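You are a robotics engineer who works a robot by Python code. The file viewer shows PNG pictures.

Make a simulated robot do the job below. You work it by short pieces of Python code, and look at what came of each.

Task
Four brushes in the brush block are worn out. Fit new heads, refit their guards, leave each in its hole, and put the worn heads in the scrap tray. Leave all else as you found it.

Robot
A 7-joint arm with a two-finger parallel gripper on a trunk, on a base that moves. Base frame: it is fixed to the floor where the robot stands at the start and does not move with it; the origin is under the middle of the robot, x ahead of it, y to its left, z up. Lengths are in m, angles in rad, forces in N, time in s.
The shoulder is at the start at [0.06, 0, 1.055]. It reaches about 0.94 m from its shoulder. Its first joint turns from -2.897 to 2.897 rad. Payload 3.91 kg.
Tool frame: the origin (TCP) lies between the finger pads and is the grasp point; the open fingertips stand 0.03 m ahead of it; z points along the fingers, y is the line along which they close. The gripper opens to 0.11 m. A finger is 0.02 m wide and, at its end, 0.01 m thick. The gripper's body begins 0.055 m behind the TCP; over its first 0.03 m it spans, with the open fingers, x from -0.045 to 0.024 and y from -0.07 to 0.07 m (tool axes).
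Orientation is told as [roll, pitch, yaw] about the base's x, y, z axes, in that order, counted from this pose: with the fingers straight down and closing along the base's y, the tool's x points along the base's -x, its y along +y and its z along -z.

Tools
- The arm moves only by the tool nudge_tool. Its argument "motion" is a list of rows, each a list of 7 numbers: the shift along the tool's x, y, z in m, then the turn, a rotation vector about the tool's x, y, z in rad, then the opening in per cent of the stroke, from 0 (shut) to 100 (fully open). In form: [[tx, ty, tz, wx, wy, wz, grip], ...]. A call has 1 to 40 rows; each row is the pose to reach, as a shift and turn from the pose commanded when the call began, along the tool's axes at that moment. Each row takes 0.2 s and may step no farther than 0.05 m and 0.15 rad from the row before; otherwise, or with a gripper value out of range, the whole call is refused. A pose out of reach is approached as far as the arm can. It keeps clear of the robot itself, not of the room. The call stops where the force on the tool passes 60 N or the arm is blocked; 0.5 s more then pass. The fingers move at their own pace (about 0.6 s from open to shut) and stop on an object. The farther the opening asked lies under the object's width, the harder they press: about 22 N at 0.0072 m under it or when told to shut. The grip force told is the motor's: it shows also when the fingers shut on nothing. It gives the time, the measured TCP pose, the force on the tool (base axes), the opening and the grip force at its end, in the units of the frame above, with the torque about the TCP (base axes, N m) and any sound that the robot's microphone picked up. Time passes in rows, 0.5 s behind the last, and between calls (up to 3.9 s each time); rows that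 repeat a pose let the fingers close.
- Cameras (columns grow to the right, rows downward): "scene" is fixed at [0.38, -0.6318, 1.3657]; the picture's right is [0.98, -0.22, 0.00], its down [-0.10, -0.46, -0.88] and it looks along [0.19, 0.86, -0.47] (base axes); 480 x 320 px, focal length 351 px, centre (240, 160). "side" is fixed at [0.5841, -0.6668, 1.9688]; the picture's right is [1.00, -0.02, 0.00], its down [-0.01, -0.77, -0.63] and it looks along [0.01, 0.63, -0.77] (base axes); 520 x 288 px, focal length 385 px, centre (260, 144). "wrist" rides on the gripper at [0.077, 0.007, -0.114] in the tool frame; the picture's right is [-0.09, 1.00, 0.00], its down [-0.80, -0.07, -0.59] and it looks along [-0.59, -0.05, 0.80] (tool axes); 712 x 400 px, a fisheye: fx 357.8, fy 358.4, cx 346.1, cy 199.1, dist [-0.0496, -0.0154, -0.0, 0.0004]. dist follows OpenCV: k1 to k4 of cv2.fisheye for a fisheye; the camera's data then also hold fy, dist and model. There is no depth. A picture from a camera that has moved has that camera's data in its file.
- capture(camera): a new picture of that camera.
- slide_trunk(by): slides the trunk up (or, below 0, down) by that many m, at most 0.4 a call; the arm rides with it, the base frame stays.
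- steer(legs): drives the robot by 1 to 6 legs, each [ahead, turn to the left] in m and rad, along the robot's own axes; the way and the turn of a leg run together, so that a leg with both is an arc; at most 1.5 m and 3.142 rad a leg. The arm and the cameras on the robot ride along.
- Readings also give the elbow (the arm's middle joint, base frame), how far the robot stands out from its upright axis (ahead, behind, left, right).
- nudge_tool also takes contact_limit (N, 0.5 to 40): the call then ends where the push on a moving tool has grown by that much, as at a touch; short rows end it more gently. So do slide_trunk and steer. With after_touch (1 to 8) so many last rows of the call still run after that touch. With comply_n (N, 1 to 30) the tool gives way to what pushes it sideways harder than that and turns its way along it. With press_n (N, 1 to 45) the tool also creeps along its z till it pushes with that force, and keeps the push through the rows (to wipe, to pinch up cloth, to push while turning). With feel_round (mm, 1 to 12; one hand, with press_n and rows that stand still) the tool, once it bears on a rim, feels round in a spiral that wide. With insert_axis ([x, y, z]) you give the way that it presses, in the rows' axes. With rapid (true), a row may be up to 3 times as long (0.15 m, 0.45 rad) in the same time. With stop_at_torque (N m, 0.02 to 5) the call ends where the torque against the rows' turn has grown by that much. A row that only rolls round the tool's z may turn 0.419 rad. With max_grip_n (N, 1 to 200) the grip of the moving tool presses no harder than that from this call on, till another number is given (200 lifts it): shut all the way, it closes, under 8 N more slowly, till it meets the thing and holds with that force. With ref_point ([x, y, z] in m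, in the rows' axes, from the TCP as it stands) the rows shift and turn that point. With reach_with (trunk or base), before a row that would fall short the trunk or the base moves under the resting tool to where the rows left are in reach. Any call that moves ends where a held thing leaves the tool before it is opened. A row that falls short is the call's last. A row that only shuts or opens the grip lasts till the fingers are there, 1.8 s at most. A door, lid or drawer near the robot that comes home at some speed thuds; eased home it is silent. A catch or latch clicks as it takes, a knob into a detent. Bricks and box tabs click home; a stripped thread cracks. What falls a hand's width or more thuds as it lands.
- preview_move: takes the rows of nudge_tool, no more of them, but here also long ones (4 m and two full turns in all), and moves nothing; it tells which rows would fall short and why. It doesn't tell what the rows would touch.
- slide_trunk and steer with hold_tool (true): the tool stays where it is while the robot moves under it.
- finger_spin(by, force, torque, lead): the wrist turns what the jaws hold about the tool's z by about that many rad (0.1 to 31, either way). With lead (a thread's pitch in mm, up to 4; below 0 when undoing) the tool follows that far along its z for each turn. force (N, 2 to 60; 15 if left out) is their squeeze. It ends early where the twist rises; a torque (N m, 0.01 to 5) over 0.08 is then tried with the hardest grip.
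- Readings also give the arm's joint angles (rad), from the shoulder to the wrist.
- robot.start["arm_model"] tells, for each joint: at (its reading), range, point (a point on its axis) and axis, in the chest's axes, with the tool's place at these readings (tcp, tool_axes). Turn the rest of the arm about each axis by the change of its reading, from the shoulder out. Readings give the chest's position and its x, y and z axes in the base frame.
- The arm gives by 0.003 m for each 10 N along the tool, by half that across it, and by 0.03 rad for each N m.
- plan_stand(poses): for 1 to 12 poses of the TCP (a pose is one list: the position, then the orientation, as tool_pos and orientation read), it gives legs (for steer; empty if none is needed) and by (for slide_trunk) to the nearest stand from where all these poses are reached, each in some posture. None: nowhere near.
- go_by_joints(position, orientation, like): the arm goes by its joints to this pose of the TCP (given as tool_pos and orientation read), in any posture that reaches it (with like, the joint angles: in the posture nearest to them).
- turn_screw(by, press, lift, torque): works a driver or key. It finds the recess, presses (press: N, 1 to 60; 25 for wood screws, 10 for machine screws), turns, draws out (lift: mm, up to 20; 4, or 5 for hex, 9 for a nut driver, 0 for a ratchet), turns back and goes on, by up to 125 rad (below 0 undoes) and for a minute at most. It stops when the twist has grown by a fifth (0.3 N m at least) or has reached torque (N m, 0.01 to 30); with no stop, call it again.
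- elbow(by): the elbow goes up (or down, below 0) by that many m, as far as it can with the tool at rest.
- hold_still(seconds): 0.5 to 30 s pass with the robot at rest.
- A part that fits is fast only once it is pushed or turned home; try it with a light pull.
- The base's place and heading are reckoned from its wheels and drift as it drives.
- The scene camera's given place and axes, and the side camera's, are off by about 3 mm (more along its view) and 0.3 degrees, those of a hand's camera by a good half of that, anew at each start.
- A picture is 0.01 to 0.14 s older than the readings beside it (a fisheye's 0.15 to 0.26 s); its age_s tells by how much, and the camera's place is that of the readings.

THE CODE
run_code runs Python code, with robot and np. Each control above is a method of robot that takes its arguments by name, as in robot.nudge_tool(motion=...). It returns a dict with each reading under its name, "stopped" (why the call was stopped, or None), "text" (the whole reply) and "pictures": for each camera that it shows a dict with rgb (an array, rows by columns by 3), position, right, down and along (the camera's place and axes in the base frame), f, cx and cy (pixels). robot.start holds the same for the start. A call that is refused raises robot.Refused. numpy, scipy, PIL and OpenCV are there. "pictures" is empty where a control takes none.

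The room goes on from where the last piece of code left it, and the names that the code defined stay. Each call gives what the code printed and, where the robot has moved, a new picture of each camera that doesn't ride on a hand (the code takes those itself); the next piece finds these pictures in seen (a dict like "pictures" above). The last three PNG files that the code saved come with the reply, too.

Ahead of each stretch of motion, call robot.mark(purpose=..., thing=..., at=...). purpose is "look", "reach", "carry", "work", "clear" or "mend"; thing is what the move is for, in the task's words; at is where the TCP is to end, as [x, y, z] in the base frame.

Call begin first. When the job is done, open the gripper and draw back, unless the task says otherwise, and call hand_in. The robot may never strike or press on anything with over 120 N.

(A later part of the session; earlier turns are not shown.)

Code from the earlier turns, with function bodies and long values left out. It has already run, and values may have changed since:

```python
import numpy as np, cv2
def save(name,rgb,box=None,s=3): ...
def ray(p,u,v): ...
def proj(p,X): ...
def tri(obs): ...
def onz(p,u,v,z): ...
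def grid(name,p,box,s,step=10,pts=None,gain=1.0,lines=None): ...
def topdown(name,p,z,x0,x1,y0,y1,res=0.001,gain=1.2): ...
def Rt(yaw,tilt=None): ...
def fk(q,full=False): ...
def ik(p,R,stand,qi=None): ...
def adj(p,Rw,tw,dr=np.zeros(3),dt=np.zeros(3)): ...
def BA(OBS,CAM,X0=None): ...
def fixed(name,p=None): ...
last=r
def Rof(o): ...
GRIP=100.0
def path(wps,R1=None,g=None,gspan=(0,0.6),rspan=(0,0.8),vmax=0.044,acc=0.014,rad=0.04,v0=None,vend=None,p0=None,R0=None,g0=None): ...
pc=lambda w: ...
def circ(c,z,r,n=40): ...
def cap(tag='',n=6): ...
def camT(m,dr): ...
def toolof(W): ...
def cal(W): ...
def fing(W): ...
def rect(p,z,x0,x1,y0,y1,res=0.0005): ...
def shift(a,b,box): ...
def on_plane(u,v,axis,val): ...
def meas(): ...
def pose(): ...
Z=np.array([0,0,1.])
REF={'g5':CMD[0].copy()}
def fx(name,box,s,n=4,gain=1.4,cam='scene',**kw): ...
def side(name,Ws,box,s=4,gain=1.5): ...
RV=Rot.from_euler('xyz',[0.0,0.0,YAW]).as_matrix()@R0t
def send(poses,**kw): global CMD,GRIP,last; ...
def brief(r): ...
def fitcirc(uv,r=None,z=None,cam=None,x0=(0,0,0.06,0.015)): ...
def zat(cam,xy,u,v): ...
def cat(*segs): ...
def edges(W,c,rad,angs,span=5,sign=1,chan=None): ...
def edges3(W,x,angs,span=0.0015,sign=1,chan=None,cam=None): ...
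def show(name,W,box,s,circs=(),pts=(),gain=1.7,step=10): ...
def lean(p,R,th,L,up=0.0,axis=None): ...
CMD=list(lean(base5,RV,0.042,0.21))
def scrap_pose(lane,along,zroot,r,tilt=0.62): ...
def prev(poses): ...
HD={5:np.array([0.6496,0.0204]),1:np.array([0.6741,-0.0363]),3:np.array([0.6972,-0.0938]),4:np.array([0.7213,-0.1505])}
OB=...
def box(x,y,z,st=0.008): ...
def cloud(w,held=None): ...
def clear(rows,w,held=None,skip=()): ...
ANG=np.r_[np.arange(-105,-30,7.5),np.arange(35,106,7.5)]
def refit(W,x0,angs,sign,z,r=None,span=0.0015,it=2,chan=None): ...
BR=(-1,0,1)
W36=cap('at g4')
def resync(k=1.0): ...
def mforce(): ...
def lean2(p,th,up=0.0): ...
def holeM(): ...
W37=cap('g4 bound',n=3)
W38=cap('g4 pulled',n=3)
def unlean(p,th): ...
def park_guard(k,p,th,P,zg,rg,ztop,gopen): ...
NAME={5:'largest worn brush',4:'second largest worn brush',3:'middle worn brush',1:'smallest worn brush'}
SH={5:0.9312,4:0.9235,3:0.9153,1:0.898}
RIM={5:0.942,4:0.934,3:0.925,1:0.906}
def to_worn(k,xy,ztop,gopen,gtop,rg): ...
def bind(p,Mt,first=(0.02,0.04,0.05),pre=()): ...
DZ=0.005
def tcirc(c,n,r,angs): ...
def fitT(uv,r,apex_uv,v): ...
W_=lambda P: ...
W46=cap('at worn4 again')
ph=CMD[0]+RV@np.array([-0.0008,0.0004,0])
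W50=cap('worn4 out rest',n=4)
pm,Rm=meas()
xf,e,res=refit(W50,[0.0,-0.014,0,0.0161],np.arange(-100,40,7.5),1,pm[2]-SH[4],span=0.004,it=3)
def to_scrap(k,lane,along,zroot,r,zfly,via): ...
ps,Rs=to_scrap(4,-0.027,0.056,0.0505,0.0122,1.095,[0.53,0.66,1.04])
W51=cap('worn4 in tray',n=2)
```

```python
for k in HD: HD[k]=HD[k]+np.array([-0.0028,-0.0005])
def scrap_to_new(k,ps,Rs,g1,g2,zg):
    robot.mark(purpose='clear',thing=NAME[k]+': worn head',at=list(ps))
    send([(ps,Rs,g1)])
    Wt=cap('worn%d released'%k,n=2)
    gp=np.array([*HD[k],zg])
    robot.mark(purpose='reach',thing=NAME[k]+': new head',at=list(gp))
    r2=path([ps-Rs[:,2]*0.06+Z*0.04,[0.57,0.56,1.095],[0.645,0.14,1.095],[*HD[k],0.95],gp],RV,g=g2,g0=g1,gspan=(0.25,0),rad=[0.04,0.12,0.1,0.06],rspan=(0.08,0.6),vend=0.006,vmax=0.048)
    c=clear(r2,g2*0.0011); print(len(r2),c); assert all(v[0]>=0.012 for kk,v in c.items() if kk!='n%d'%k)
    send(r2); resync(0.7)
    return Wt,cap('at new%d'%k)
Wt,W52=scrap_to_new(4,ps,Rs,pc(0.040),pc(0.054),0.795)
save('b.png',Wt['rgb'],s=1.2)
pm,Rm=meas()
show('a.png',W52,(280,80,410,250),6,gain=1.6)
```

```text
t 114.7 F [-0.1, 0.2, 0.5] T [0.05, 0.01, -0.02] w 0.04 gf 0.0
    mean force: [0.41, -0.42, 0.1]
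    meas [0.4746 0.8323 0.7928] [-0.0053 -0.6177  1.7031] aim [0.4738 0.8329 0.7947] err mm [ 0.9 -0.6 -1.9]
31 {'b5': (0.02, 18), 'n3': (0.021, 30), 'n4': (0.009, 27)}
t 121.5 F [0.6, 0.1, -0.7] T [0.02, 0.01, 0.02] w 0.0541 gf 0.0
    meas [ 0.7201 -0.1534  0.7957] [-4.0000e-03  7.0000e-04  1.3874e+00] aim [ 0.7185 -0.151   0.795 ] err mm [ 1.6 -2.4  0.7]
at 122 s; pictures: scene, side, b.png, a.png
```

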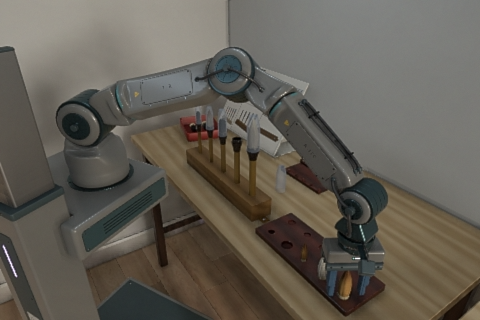

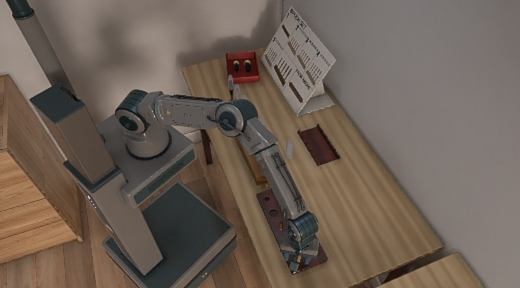

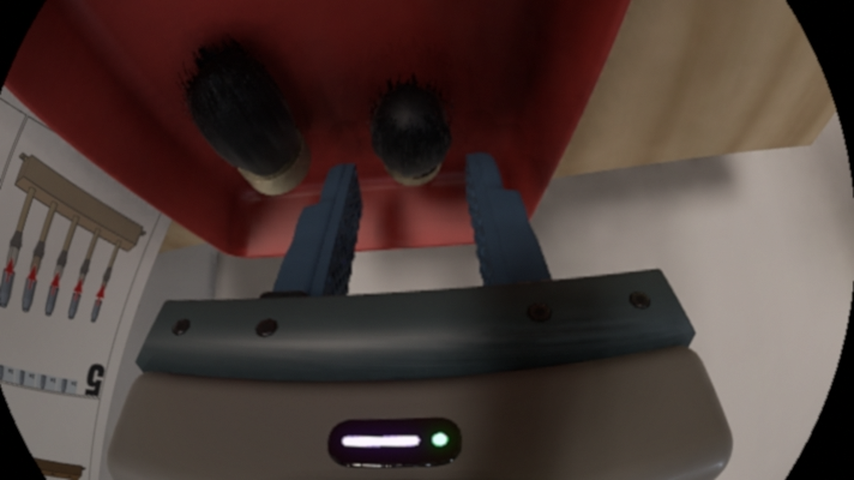

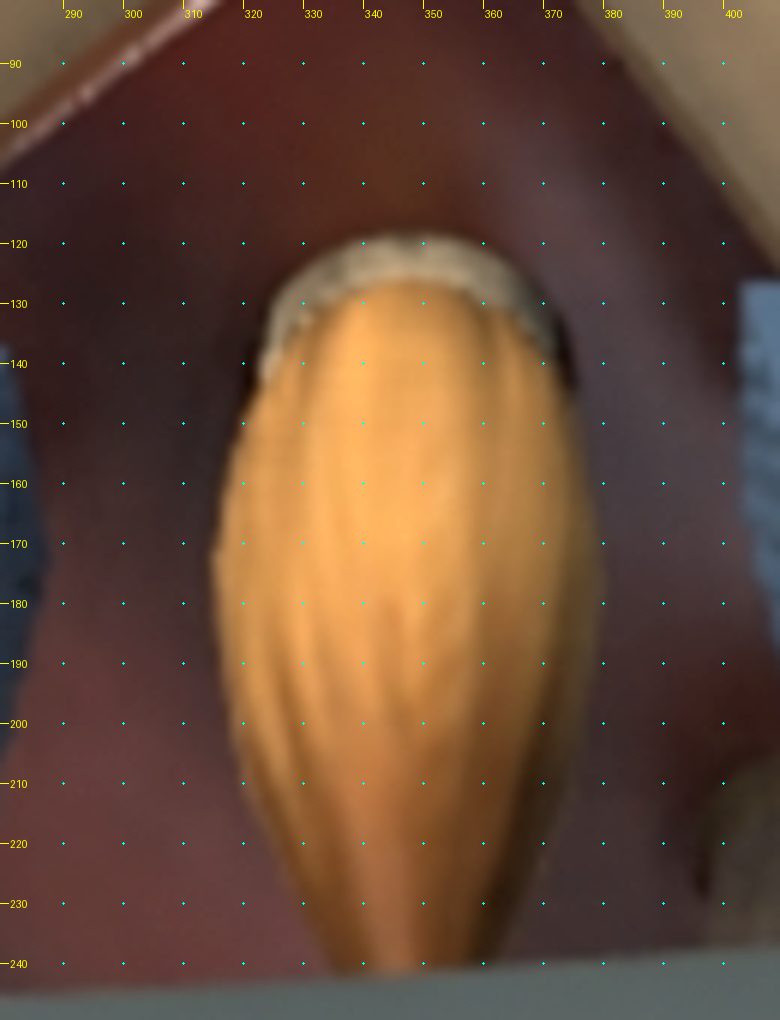

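```python
print(last['elbow'],last['joint angles'],last['chest position'])
def armclear():
    e=np.array(last['elbow']); Cx=np.array(last['chest axes']).T; s=np.array(last['chest position'])+Cx@[0.06,0,0]
    p,R=meas(); w=p-R[:,2]*0.205
    P=np.concatenate([np.linspace(s,e,30),np.linspace(e,w,30)]); out={}
    for k,(c,top,r) in OB.items():
        dh=np.maximum(np.hypot(P[:,0]-c[0],P[:,1]-c[1])-r,0); dz=np.maximum(P[:,2]-top,0); out[k]=round(float(np.hypot(dh,dz).min()),3)
    return out
print(armclear())
zt=pm[2]-0.7545
x,_=fitcirc([(348,118.3),(324,134),(372,134)],z=zt); x,e,res=refit(W52,x,np.arange(-75,76,10),-1,zt,span=0.001); print(x.round(5),res)
print('belly',on_plane(314.7,174,0,x[0]).round(4),on_plane(380,177,0,x[0]).round(4))
xw,_,res=refit(W50,[-0.001,0,0,0.012],np.arange(-70,71,10),-1,0.0505); print('worn root',xw.round(4),res)
```

```text
[0.5334, 0.0894, 1.1728] [1.189, 1.175, -0.579, 1.185, 0.665, 0.962, -2.381] [0.156, 0.1785, 1.057]
{'b1': 0.374, 'b2': 0.319, 'b3': 0.267, 'b4': 0.272, 'b5': 0.175, 'n1': 0.225, 'n3': 0.18, 'n4': 0.166, 'park': 0.404}
[-0.00029  0.00147  0.04137  0.01127] 0.19466666666666665
belly [-0.0003 -0.0121  0.012 ] [-0.0003  0.0147  0.0061]
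worn root [ 0.0006 -0.      0.0505  0.0118] 0.08066666666666666
at 122 s; pictures: none, as the robot has not moved
```

```python
def new_to_hover(k,dxy,hv,zfly,via,rh):
    p0=CMD[0]+RV@np.array([*dxy,0])
    send([(p0,RV,GRIP),(p0,RV,0),(p0,RV,0)],max_grip_n=16)
    Wg=cap('new%d gripped'%k,n=2)
    del OB['n%d'%k]
    robot.mark(purpose='carry',thing=NAME[k]+': new head',at=list(hv))
    rows=path([[*p0[:2],0.91]]+via+[[*hv[:2],zfly],hv],RV,rad=[0.07]+[0.09]*len(via)+[0.035],v0=0.006,vend=0.005,acc=0.012,vmax=0.048)
    c=clear(rows,2*rh,(rh,0.054),skip=('b%d'%k,)); print(len(rows),c); assert all(v[0]>=0.012 for v in c.values())
    send(rows); resync(0.7); print(armclear())
    return Wg,cap('new%d hover'%k)
Wg,W53=new_to_hover(4,(-0.0006,0.0013),np.array([0.5695,0.280,0.999]),1.115,[[0.635,0.10,1.12]],0.013)
pm,Rm=meas()
show('a.png',W53,(295,60,395,160),10,gain=1.7,step=5)
q=fx('b.png',(220,105,255,165),16,n=8,gain=1.6,step=5)
```

```text
t 123.2 F [0.0, 0.4, 0.4] T [0.02, 0.0, -0.03] w 0.0261 gf 13.3
    mean force: [0.01, 0.3, 0.43]
    meas [ 0.718  -0.1509  0.7954] [-4.7000e-03 -4.0000e-04  1.3893e+00] aim [ 0.7184 -0.1519  0.7955] err mm [-0.5  1.  -0.1]
20 {'b5': (0.022, 14), 'n3': (0.024, 0)}
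t 127.8 F [-1.2, 0.3, 0.4] T [-0.02, -0.03, 0.01] w 0.0261 gf 13.3
    meas [0.5689 0.2822 0.9975] [-3.6000e-03  4.0000e-04  1.3882e+00] aim [0.5695 0.28   0.999 ] err mm [-0.6  2.2 -1.5]
{'b1': 0.32, 'b2': 0.255, 'b3': 0.204, 'b4': 0.262, 'b5': 0.174, 'n1': 0.512, 'n3': 0.537, 'park': 0.391}
at 128 s; pictures: scene, side, a.png, b.png
```

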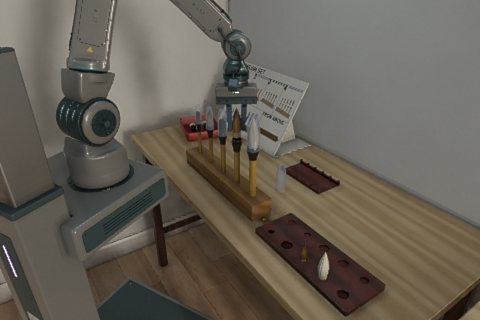

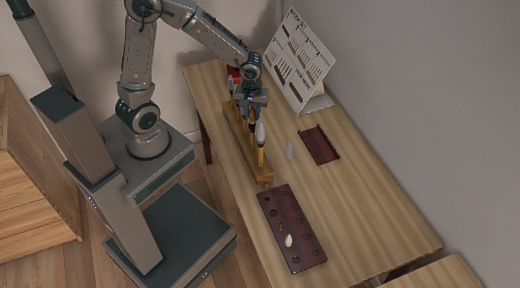

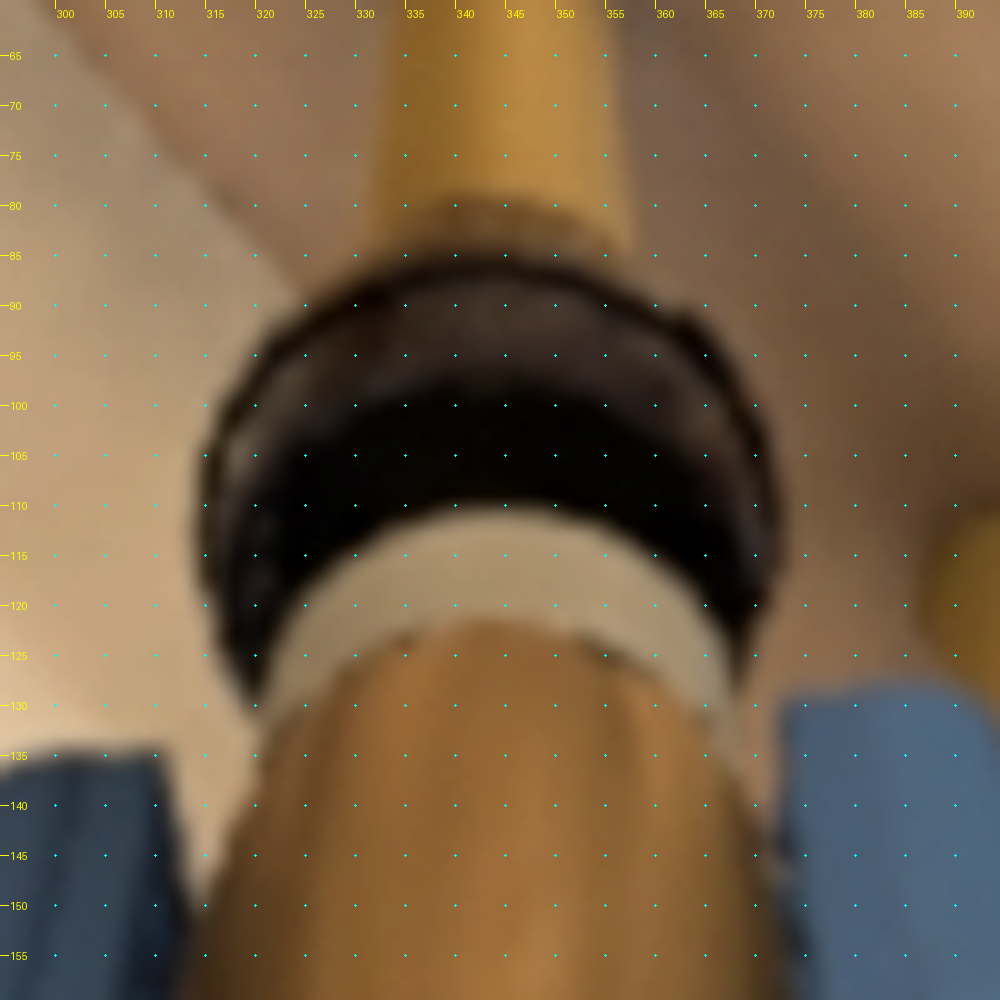

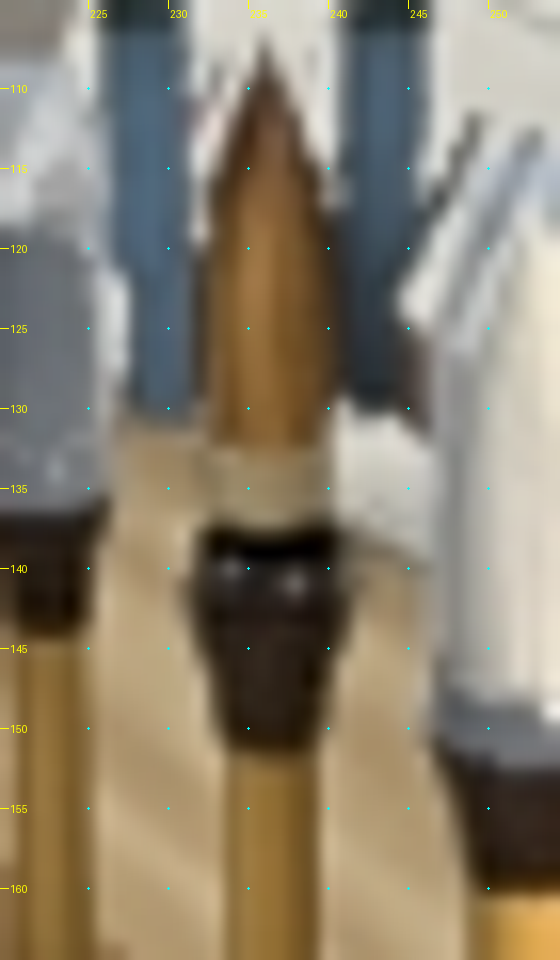

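```python
xf,e,res=refit(W53,[0.003,0,0,0.0161],ANG[1:-1],1,pm[2]-SH[4]); print('shoulder',xf.round(5),res)
xr,e3,res=refit(W53,[0,0.0003,0,0.0118],np.arange(-70,71,10),-1,0.051); print('root',xr.round(5),res)
xs,e4,res=refit(W53,[0.003,0,0,0.0128],np.arange(-70,71,10),1,pm[2]-RIM[4],span=0.001); print('socket',xs.round(5),res)
d=Rm@xf[:3]-Rm@xr[:3]; print('shift',d.round(4))
show('a.png',W53,(300,70,390,150),11,[xf,xr,xs],np.r_[e,e3,e4],gain=2.2)
```

```text
shoulder [ 2.960e-03 -2.000e-05  6.830e-02  1.619e-02] 0.1376470588235294
root [-0.001    0.00032  0.051    0.01227] 0.05133333333333334
socket [ 0.00099 -0.00042  0.0578   0.01494] 0.2853333333333333
shift [-0.0003 -0.004  -0.0173]
at 128 s; pictures: a.png
```

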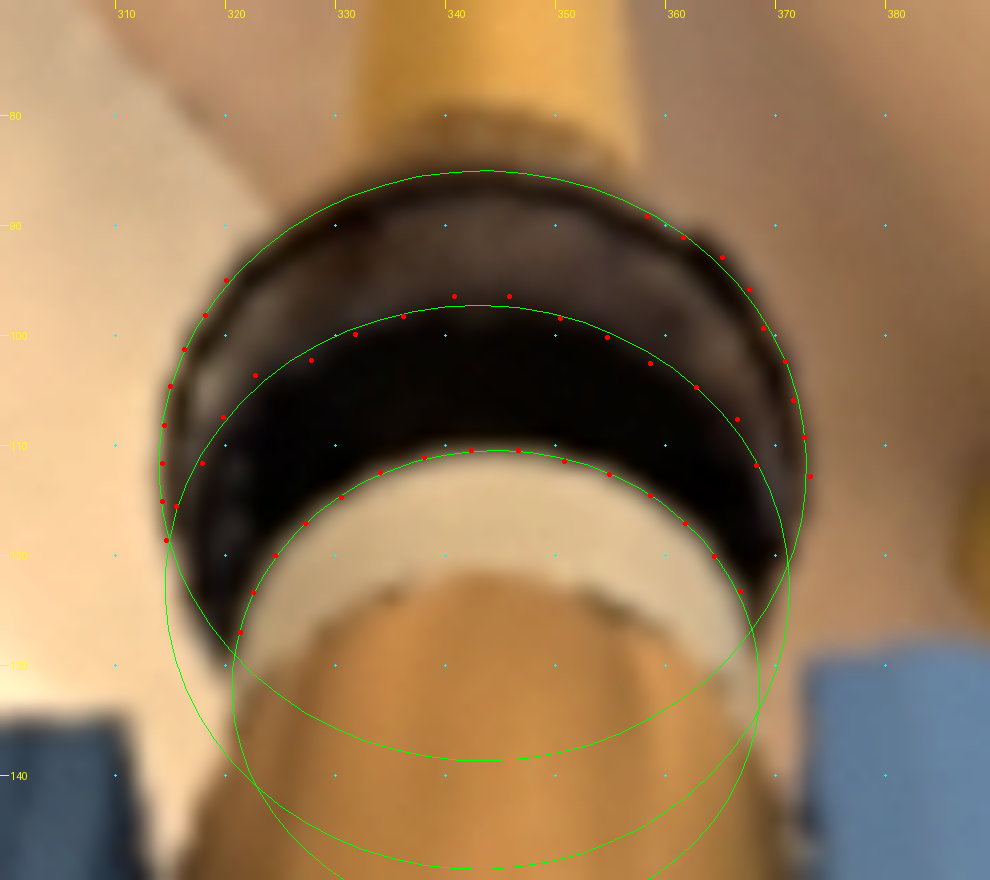

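```python
def insert_head(k,dtool,gap):
    p0=CMD[0].copy(); p1=p0+RV@np.array([*dtool,0])
    robot.mark(purpose='work',thing=NAME[k]+': new head',at=list(p1-Z*(gap+0.012)))
    rows=[(p0+(p1-p0)*0.7-Z*gap*0.15,RV,0),(p1-Z*gap*0.4,RV,0)]+[(p1-Z*(gap+d),RV,0) for d in(-0.0015,0.001,0.004,0.008,0.012,0.016,0.020)]
    r=send(rows,contact_limit=6); CMD[0][:2]=p1[:2]; print('travel',(p0[2]-CMD[0][2]).round(4))
    return cap('new%d in'%k,n=4)
W54=insert_head(4,(0.0036,-0.0003),0.007)
side('a.png',[W46,W53,W54],(295,70,395,200),5,1.7)
q=fx('b.png',(220,105,255,165),16,n=8,gain=1.6,step=5)
```

```text
t 130.0 F [-0.1, 0.5, -0.1] T [0.01, 0.03, 0.01] w 0.0261 gf 12.8
    stopped in row 9: the force on the tool changed by as much as was asked; the commanded pose now lies on the row's line, as far along as the tool got
    meas [0.5699 0.2785 0.9821] [-4.3000e-03  4.0000e-04  1.3863e+00] aim [0.5687 0.278  0.9709] err mm [ 1.1  0.5 11.1]
travel 0.0159
at 130 s; pictures: scene, side, a.png, b.png
```

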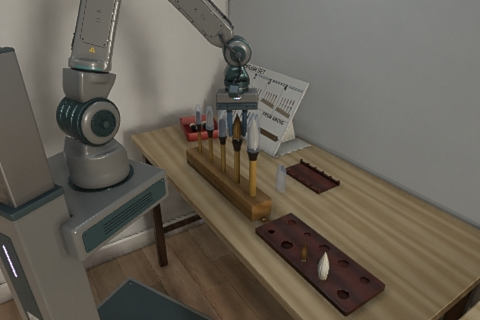

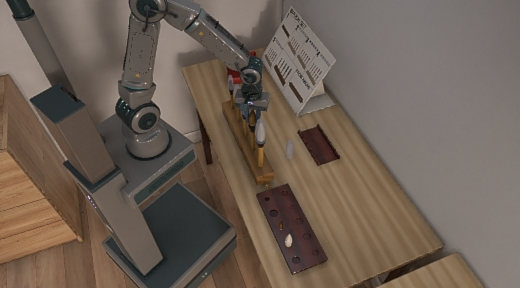

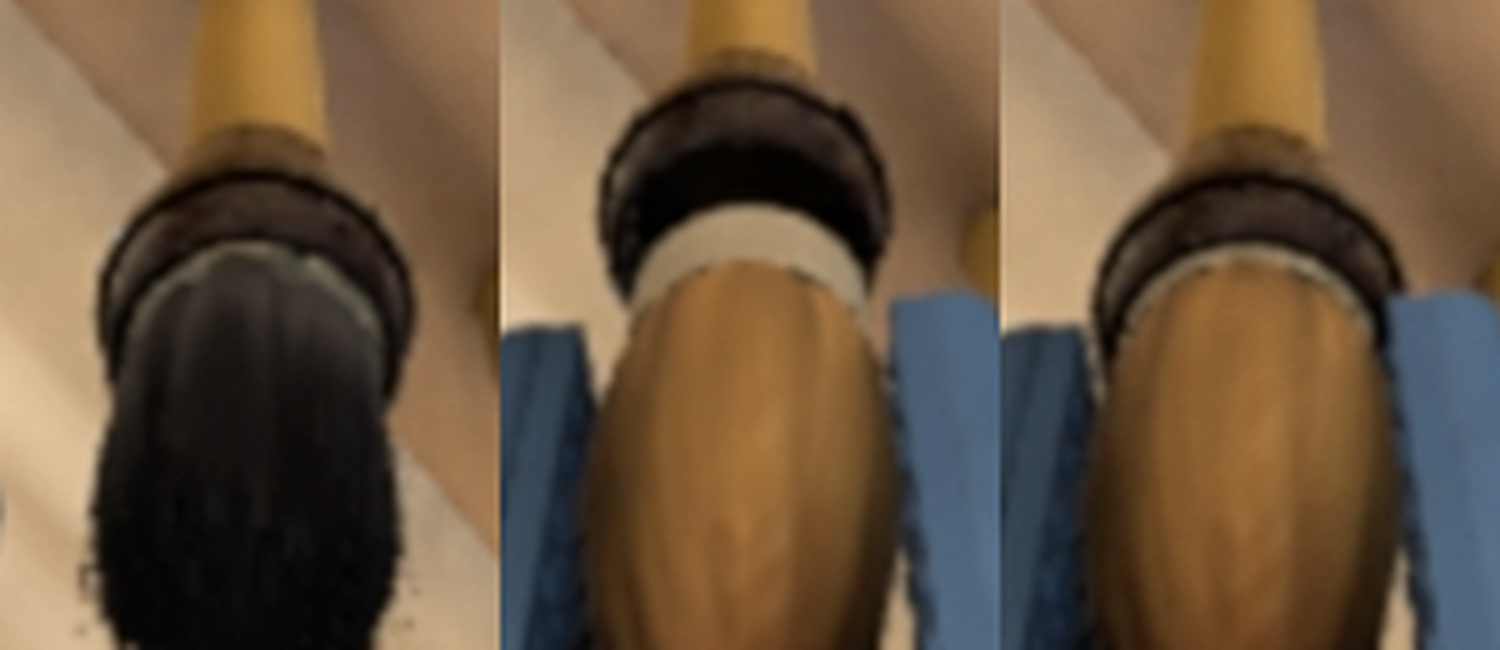

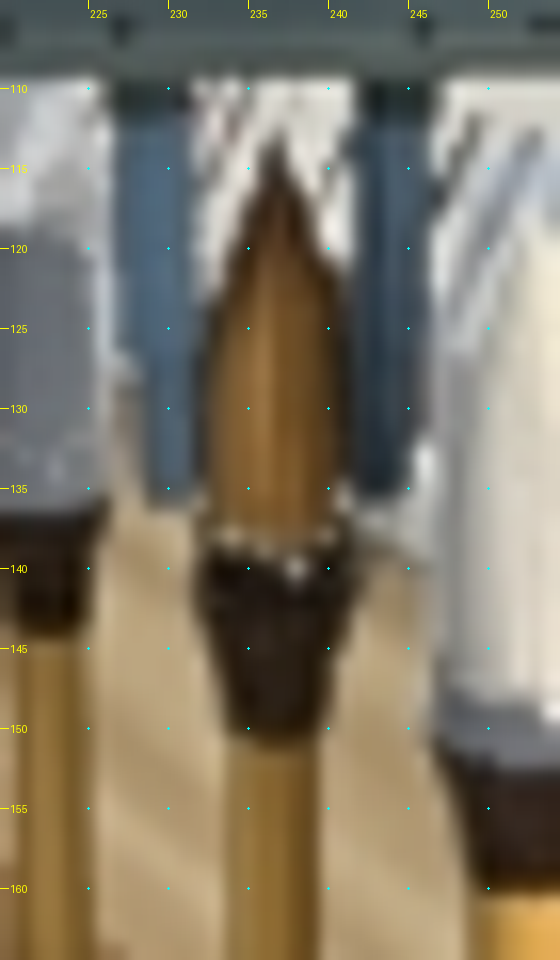

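```python
p0=CMD[0].copy()
send([(p0-Z*d,RV,0) for d in(0.003,0.006,0.0085,0.0085)])
W55=cap('new4 pressed',n=4); side('a.png',[W46,W54,W55],(295,70,395,200),5,1.7)
q=fx('b.png',(220,105,255,165),16,n=8,gain=1.6,step=5)
```

```text
t 131.2 F [0.3, 0.4, 11.5] T [0.02, -0.03, 0.02] w 0.0261 gf 12.7
    heard: snap
    meas [0.5682 0.278  0.9772] [-0.0067 -0.0015  1.388 ] aim [0.5687 0.278  0.9736] err mm [-0.5  0.   3.6]
at 131 s; pictures: scene, side, a.png, b.png
```

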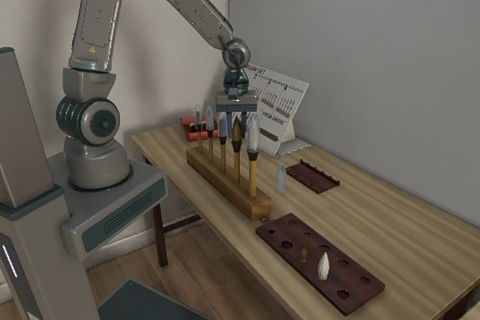

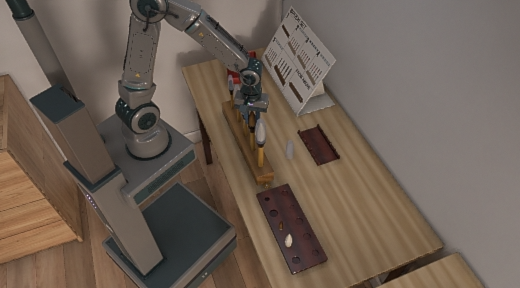

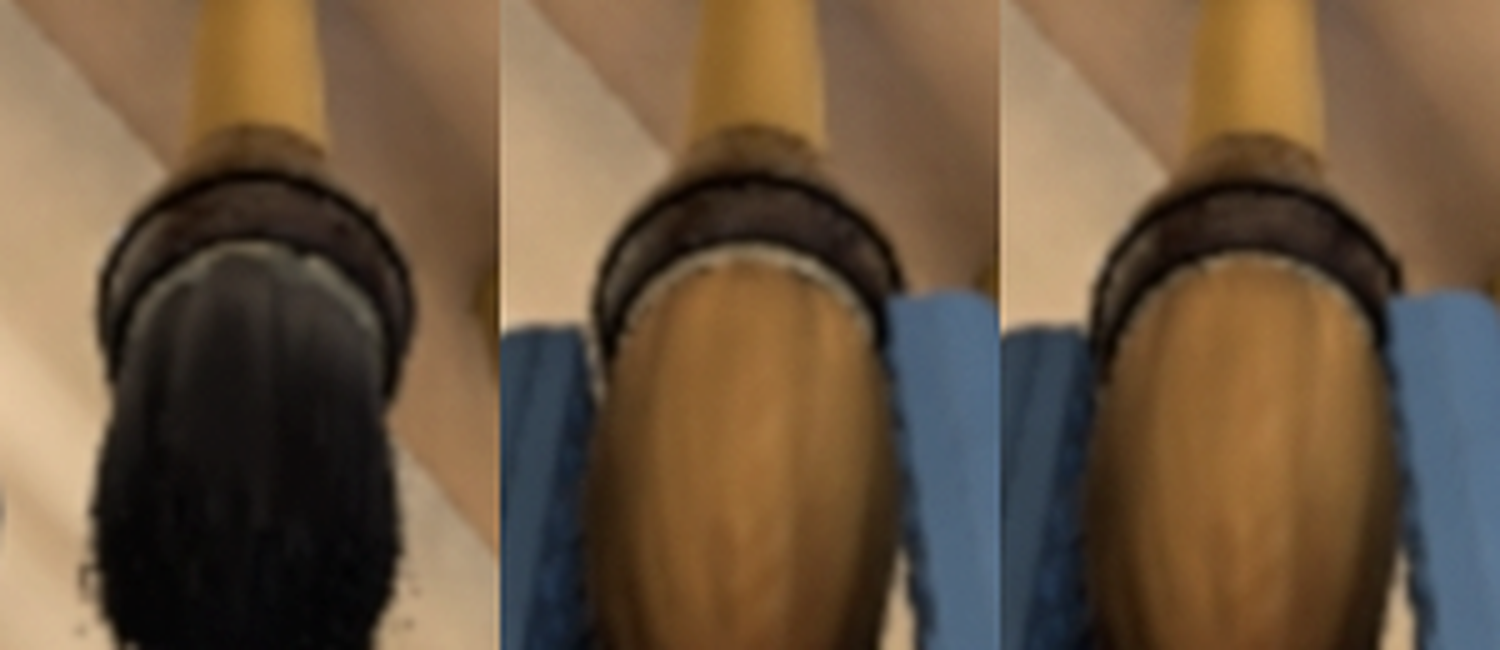

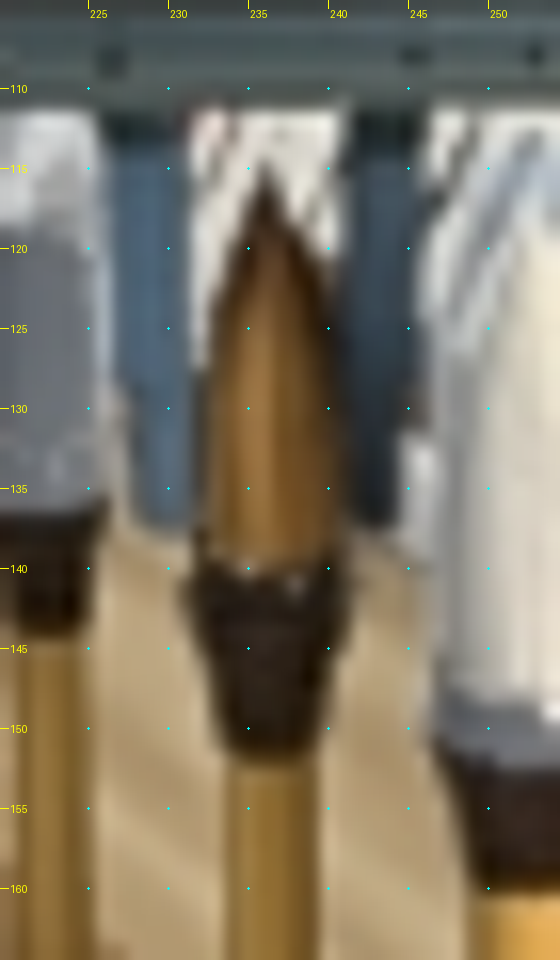

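```python
TZ=0.7355
def to_guard(k,prel,ztip,g,rh,rg):
    OB['b%d'%k]=[prel[:2].copy(),ztip,rh]
    gp=REF['park%d'%k].copy()
    robot.mark(purpose='reach',thing=NAME[k]+': guard',at=list(gp))
    zt=ztip+0.07
    rows=[(prel,RV,0),(prel,RV,g)]+path([[*prel[:2],zt],[*gp[:2],zt-0.01],gp],RV,g=g,g0=g,p0=prel,rad=[0.03,0.09],v0=0.008,vend=0.006)
    c=clear(rows,g*0.0011); print(c); assert all(v[0]>=0.004 for v in c.values())
    send(rows); resync(0.7); print(armclear())
    W=cap('at parked g%d'%k); pm,Rm=meas()
    xg,e,res=refit(W,[0,0,0,rg],np.arange(-80,81,10),-1,pm[2]-TZ,chan=BR,span=0.003,it=3); print('guard',xg.round(5),res)
    show('a.png',W,(285,70,405,200),7,[xg],e,gain=1.5); return W,xg
W56,xg=to_guard(4,CMD[0]+Z*0.004,1.014,pc(0.052),0.0135,0.0163)
```

```text
{'b3': (0.026, 0), 'b4': (0.013, 4), 'b5': (0.02, 0), 'park': (0.009, 16)}
t 135.2 F [0.1, 0.2, -1.2] T [-0.04, 0.01, -0.01] w 0.0519 gf 0.0
    meas [0.7115 0.2906 0.7868] [-6.100e-03 -7.000e-04  1.387e+00] aim [0.712  0.29   0.7859] err mm [-0.5  0.6  0.9]
{'b1': 0.259, 'b2': 0.185, 'b3': 0.119, 'b4': 0.089, 'b5': 0.094, 'n1': 0.369, 'n3': 0.407, 'park': 0.159}
guard [ 0.00298 -0.00037  0.051    0.01642] 0.26411764705882357
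at 135 s; pictures: scene, side, a.png
```

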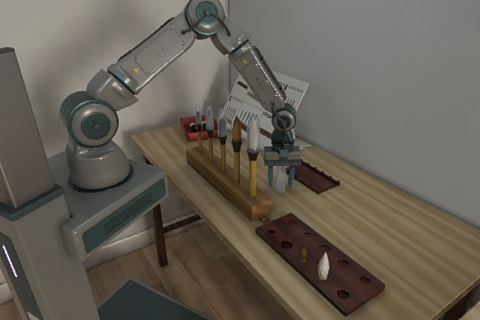

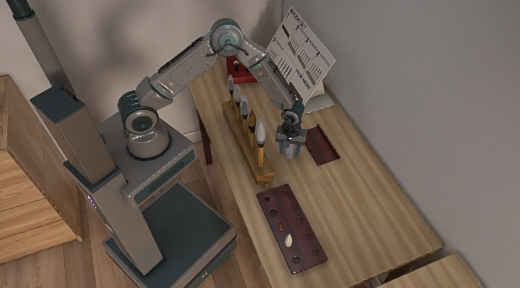

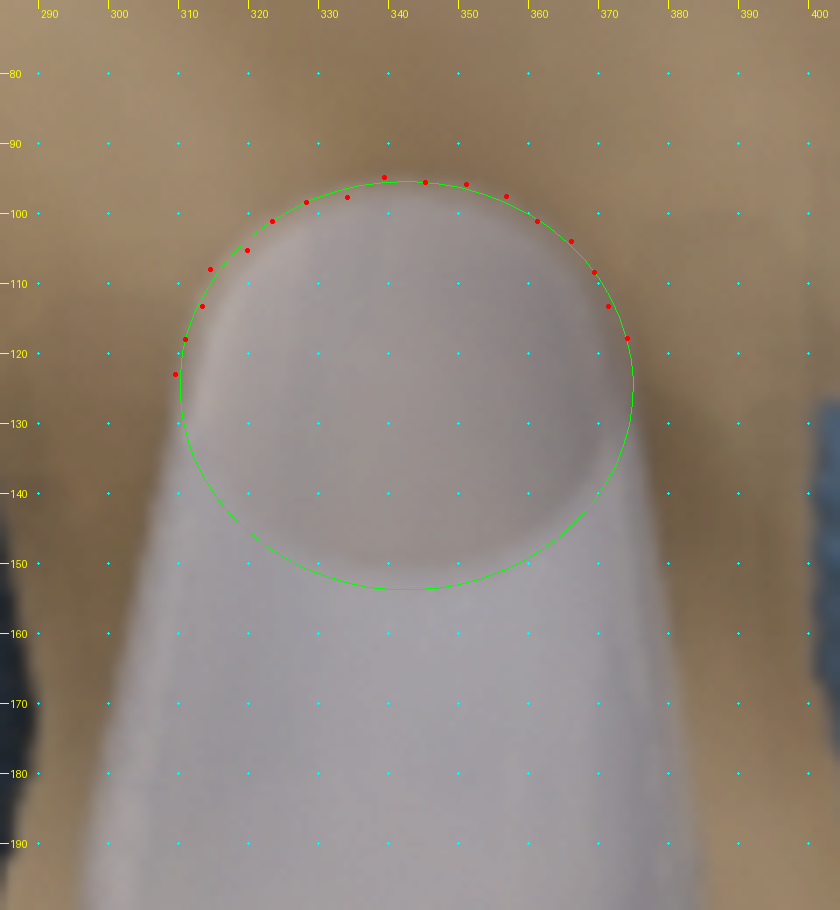

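```python
def guard_to_hover(k,xg,xy,ztip,zstop,rg):
    p0=CMD[0]+RV@np.array([xg[0]-0.0003,xg[1]+0.0002,0]); zg=xg[2]
    send([(p0,RV,GRIP),(p0,RV,0),(p0,RV,0)],max_grip_n=200)
    W=cap('g%d regripped'%k); x,e,res=refit(W,[0,0,0,rg],np.arange(-80,81,10),-1,zg,chan=BR,r=rg,span=0.002); print('in hand',x.round(5),res)
    del OB['park']
    hv=np.array([*xy,zstop+zg]); hv[:2]-=(RV@np.array([x[0],x[1],0]))[:2]; zt=ztip+zg+0.03
    robot.mark(purpose='carry',thing=NAME[k]+': guard',at=[*hv[:2],SH[k]+zg])
    r1=path([[*p0[:2],zt],[*hv[:2],zt],hv],RV,rad=[0.09,0.02],v0=0.008,vend=0.005,acc=0.010)
    c=clear([q for q in r1 if np.linalg.norm(q[0][:2]-hv[:2])>0.001],2*rg,(rg,zg)); print(len(r1),c); assert all(v[0]>=0.008 for v in c.values())
    print([q[0].round(3).tolist() for q in r1[-5:]])
    send(r1); resync(0.7)
    return x,cap('g%d near'%k)
xg,W57=guard_to_hover(4,xg,(0.5685,0.2785),1.014,0.992,0.0163)
pm,Rm=meas()
xf,e,res=refit(W57,[0,0,0,0.0161],np.r_[np.arange(-80,-25,7.5),np.arange(30,66,7.5)],1,pm[2]-SH[4],r=0.0162,span=0.003,it=3); print('shoulder',xf.round(5),res,(xf[:3]-xg[:3]).round(4))
show('a.png',W57,(295,45,395,175),8,[xf,xg],e,gain=1.7,step=5)
q=fx('b.png',(220,90,255,165),13,n=8,gain=1.4,step=5)
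```

```text
t 136.1 F [0.1, -0.4, 0.3] T [0.02, 0.03, 0.03] w 0.0318 gf 22.4
    mean force: [0.24, 0.01, 0.33]
    meas [0.7119 0.288  0.7871] [-0.0053 -0.0016  1.3872] aim [0.7113 0.2878 0.7865] err mm [0.6 0.2 0.6]
in hand [-0.00148 -0.00043  0.051    0.0163 ] 0.16133333333333333
15 {'b4': (0.021, 11), 'b5': (0.033, 11)}
[[0.601, 0.28, 1.095], [0.57, 0.277, 1.086], [0.568, 0.277, 1.062], [0.568, 0.277, 1.048], [0.568, 0.277, 1.043]]
t 139.6 F [0.6, -0.4, -0.1] T [0.01, -0.02, 0.01] w 0.0318 gf 21.5
    meas [0.5674 0.2771 1.0429] [-0.007  -0.0018  1.3891] aim [0.5678 0.2771 1.043 ] err mm [-0.5 -0.1 -0.1]
shoulder [-0.00164  0.00045  0.11369  0.0162 ] 0.1390909090909091 [-0.0002  0.0009  0.0627]
at 140 s; pictures: scene, side, a.png, b.png
```

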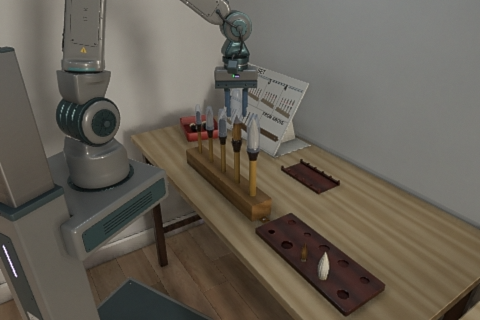

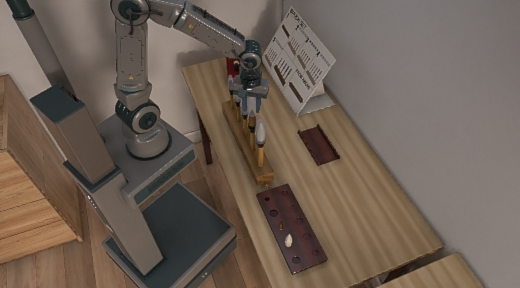

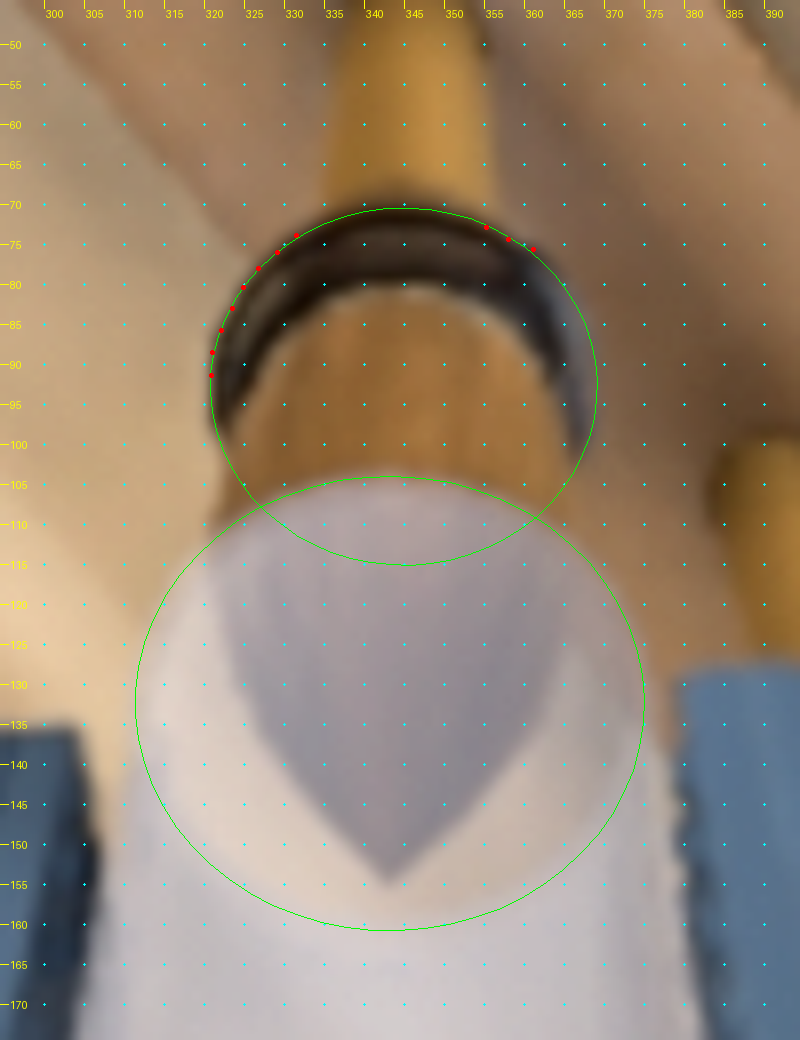

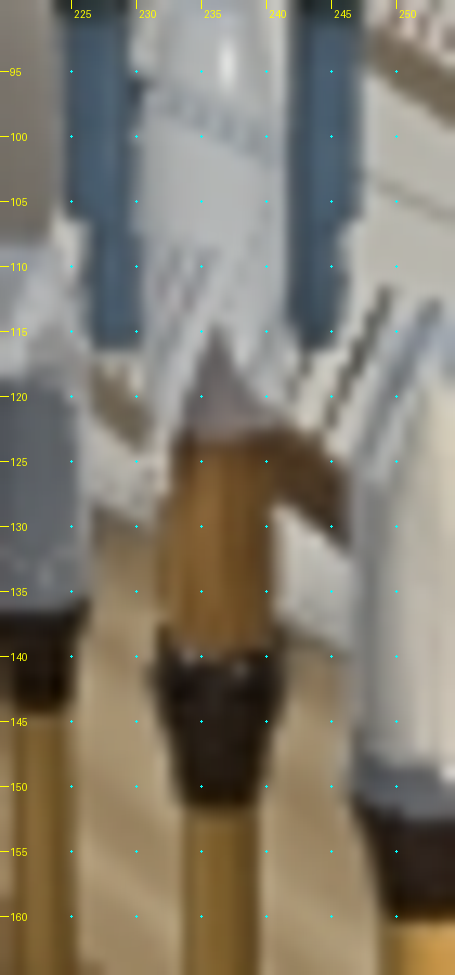

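```python
def seat_guard(k,xf,xg):
    pm,Rm=meas(); d=Rm@(xf[:3]-xg[:3]); D=-d[2]
    p0=CMD[0].copy(); p1=p0+np.array([d[0],d[1],0])
    robot.mark(purpose='work',thing=NAME[k]+': guard',at=list(p1-Z*D))
    ds=list(np.arange(0.008,D-0.012,0.012))+[D-0.009,D-0.005,D-0.001,D+0.003,D+0.007]
    r=send([(p1-Z*x,RV,0) for x in ds],contact_limit=5); CMD[0][:2]=p1[:2]
    tr=p0[2]-CMD[0][2]; print('travel',round(tr,4),'expected',round(D,4))
    if r['stopped'] and tr>D-0.0045:
        p2=CMD[0].copy(); r=send([(p2-Z*x,RV,0) for x in(0.004,0.008,0.008)])
    return cap('g%d on'%k,n=4)
W58=seat_guard(4,xf,xg)
side('a.png',[W36,W58],(290,70,400,200),5,1.6)
q=fx('b.png',(220,105,262,165),16,n=8,gain=1.6,step=5)
```

```text
t 142.7 F [0.9, 0.4, 1.0] T [0.06, -0.01, -0.05] w 0.0318 gf 22.2
    stopped in row 7: the force on the tool changed by as much as was asked; the commanded pose now lies on the row's line, as far along as the tool got
    meas [0.5667 0.2761 0.9889] [-0.0051 -0.0018  1.3895] aim [0.5671 0.2774 0.9733] err mm [-0.4 -1.3 15.7]
travel 0.054 expected 0.0627
at 143 s; pictures: scene, side, a.png, b.png
```

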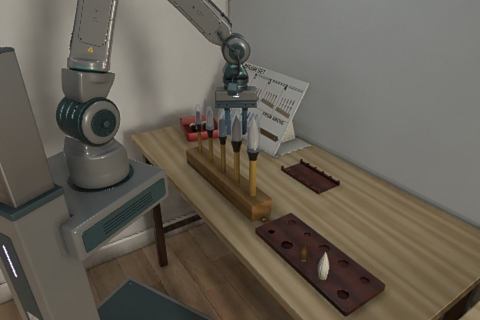

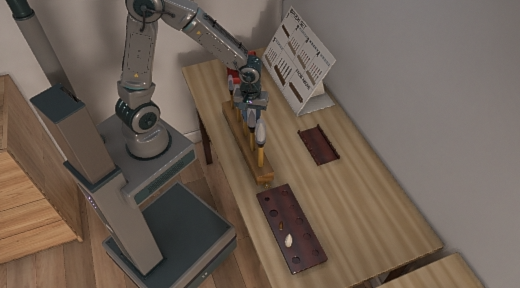

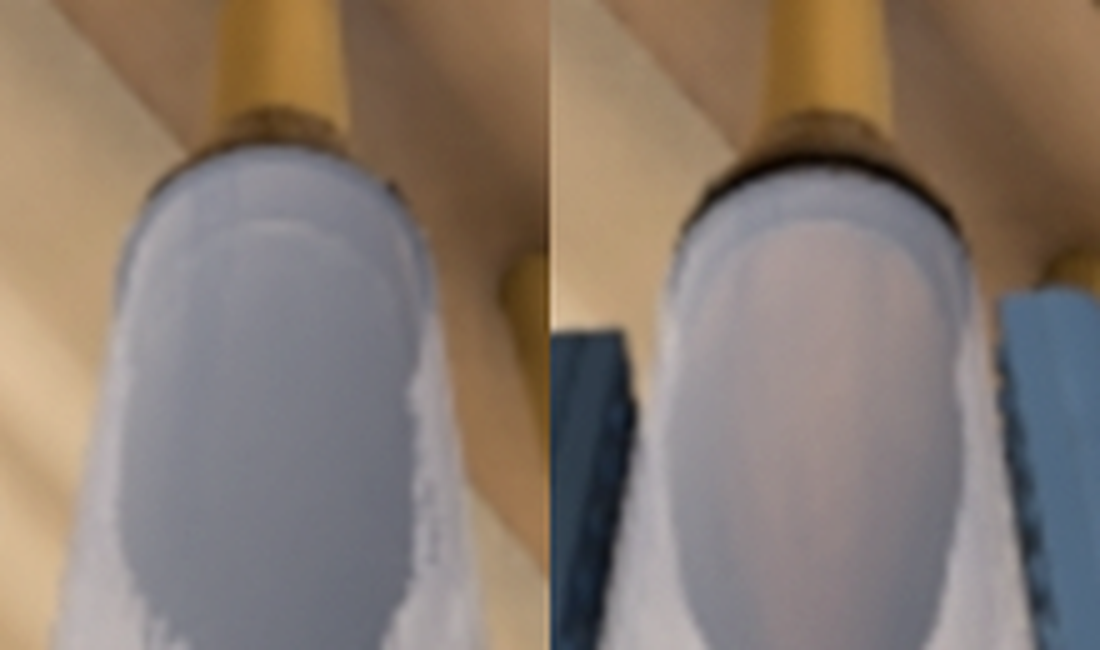

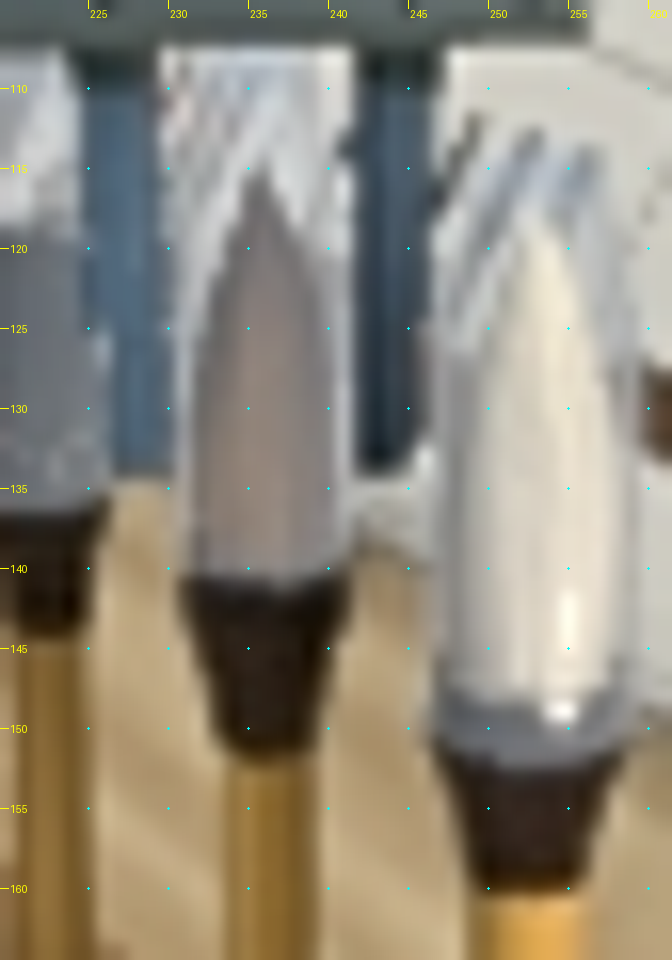

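```python
pm,Rm=meas(); W58=cap('g4 on rim',n=10)
xf,e,res=refit(W58,[-0.002,0,0,0.0162],np.r_[np.arange(-70,-25,5),np.arange(30,66,5)],1,pm[2]-SH[4],r=0.0162,span=0.001,it=2); print('shoulder',xf.round(5),res)
xg2,e2,res=refit(W58,xg,np.arange(-70,71,10),-1,0.051,r=0.0163,span=0.0008); print('guard',xg2.round(5),res)
show('a.png',W58,(300,85,390,150),13,[xf,xg2],np.r_[e,e2],gain=1.9,step=5)
side('b.png',[W37,W38,W58],(305,85,385,150),7,1.9)
print(last['tool_pos'],pm)
```

```text
shoulder [-0.00231 -0.00047  0.06037  0.0162 ] 0.16249999999999998
guard [-0.0012  -0.00018  0.051    0.0163 ] 0.13333333333333333
[0.5668, 0.2752, 0.9883] [0.56667809 0.27697028 0.98887447]
at 143 s; pictures: a.png, b.png
```

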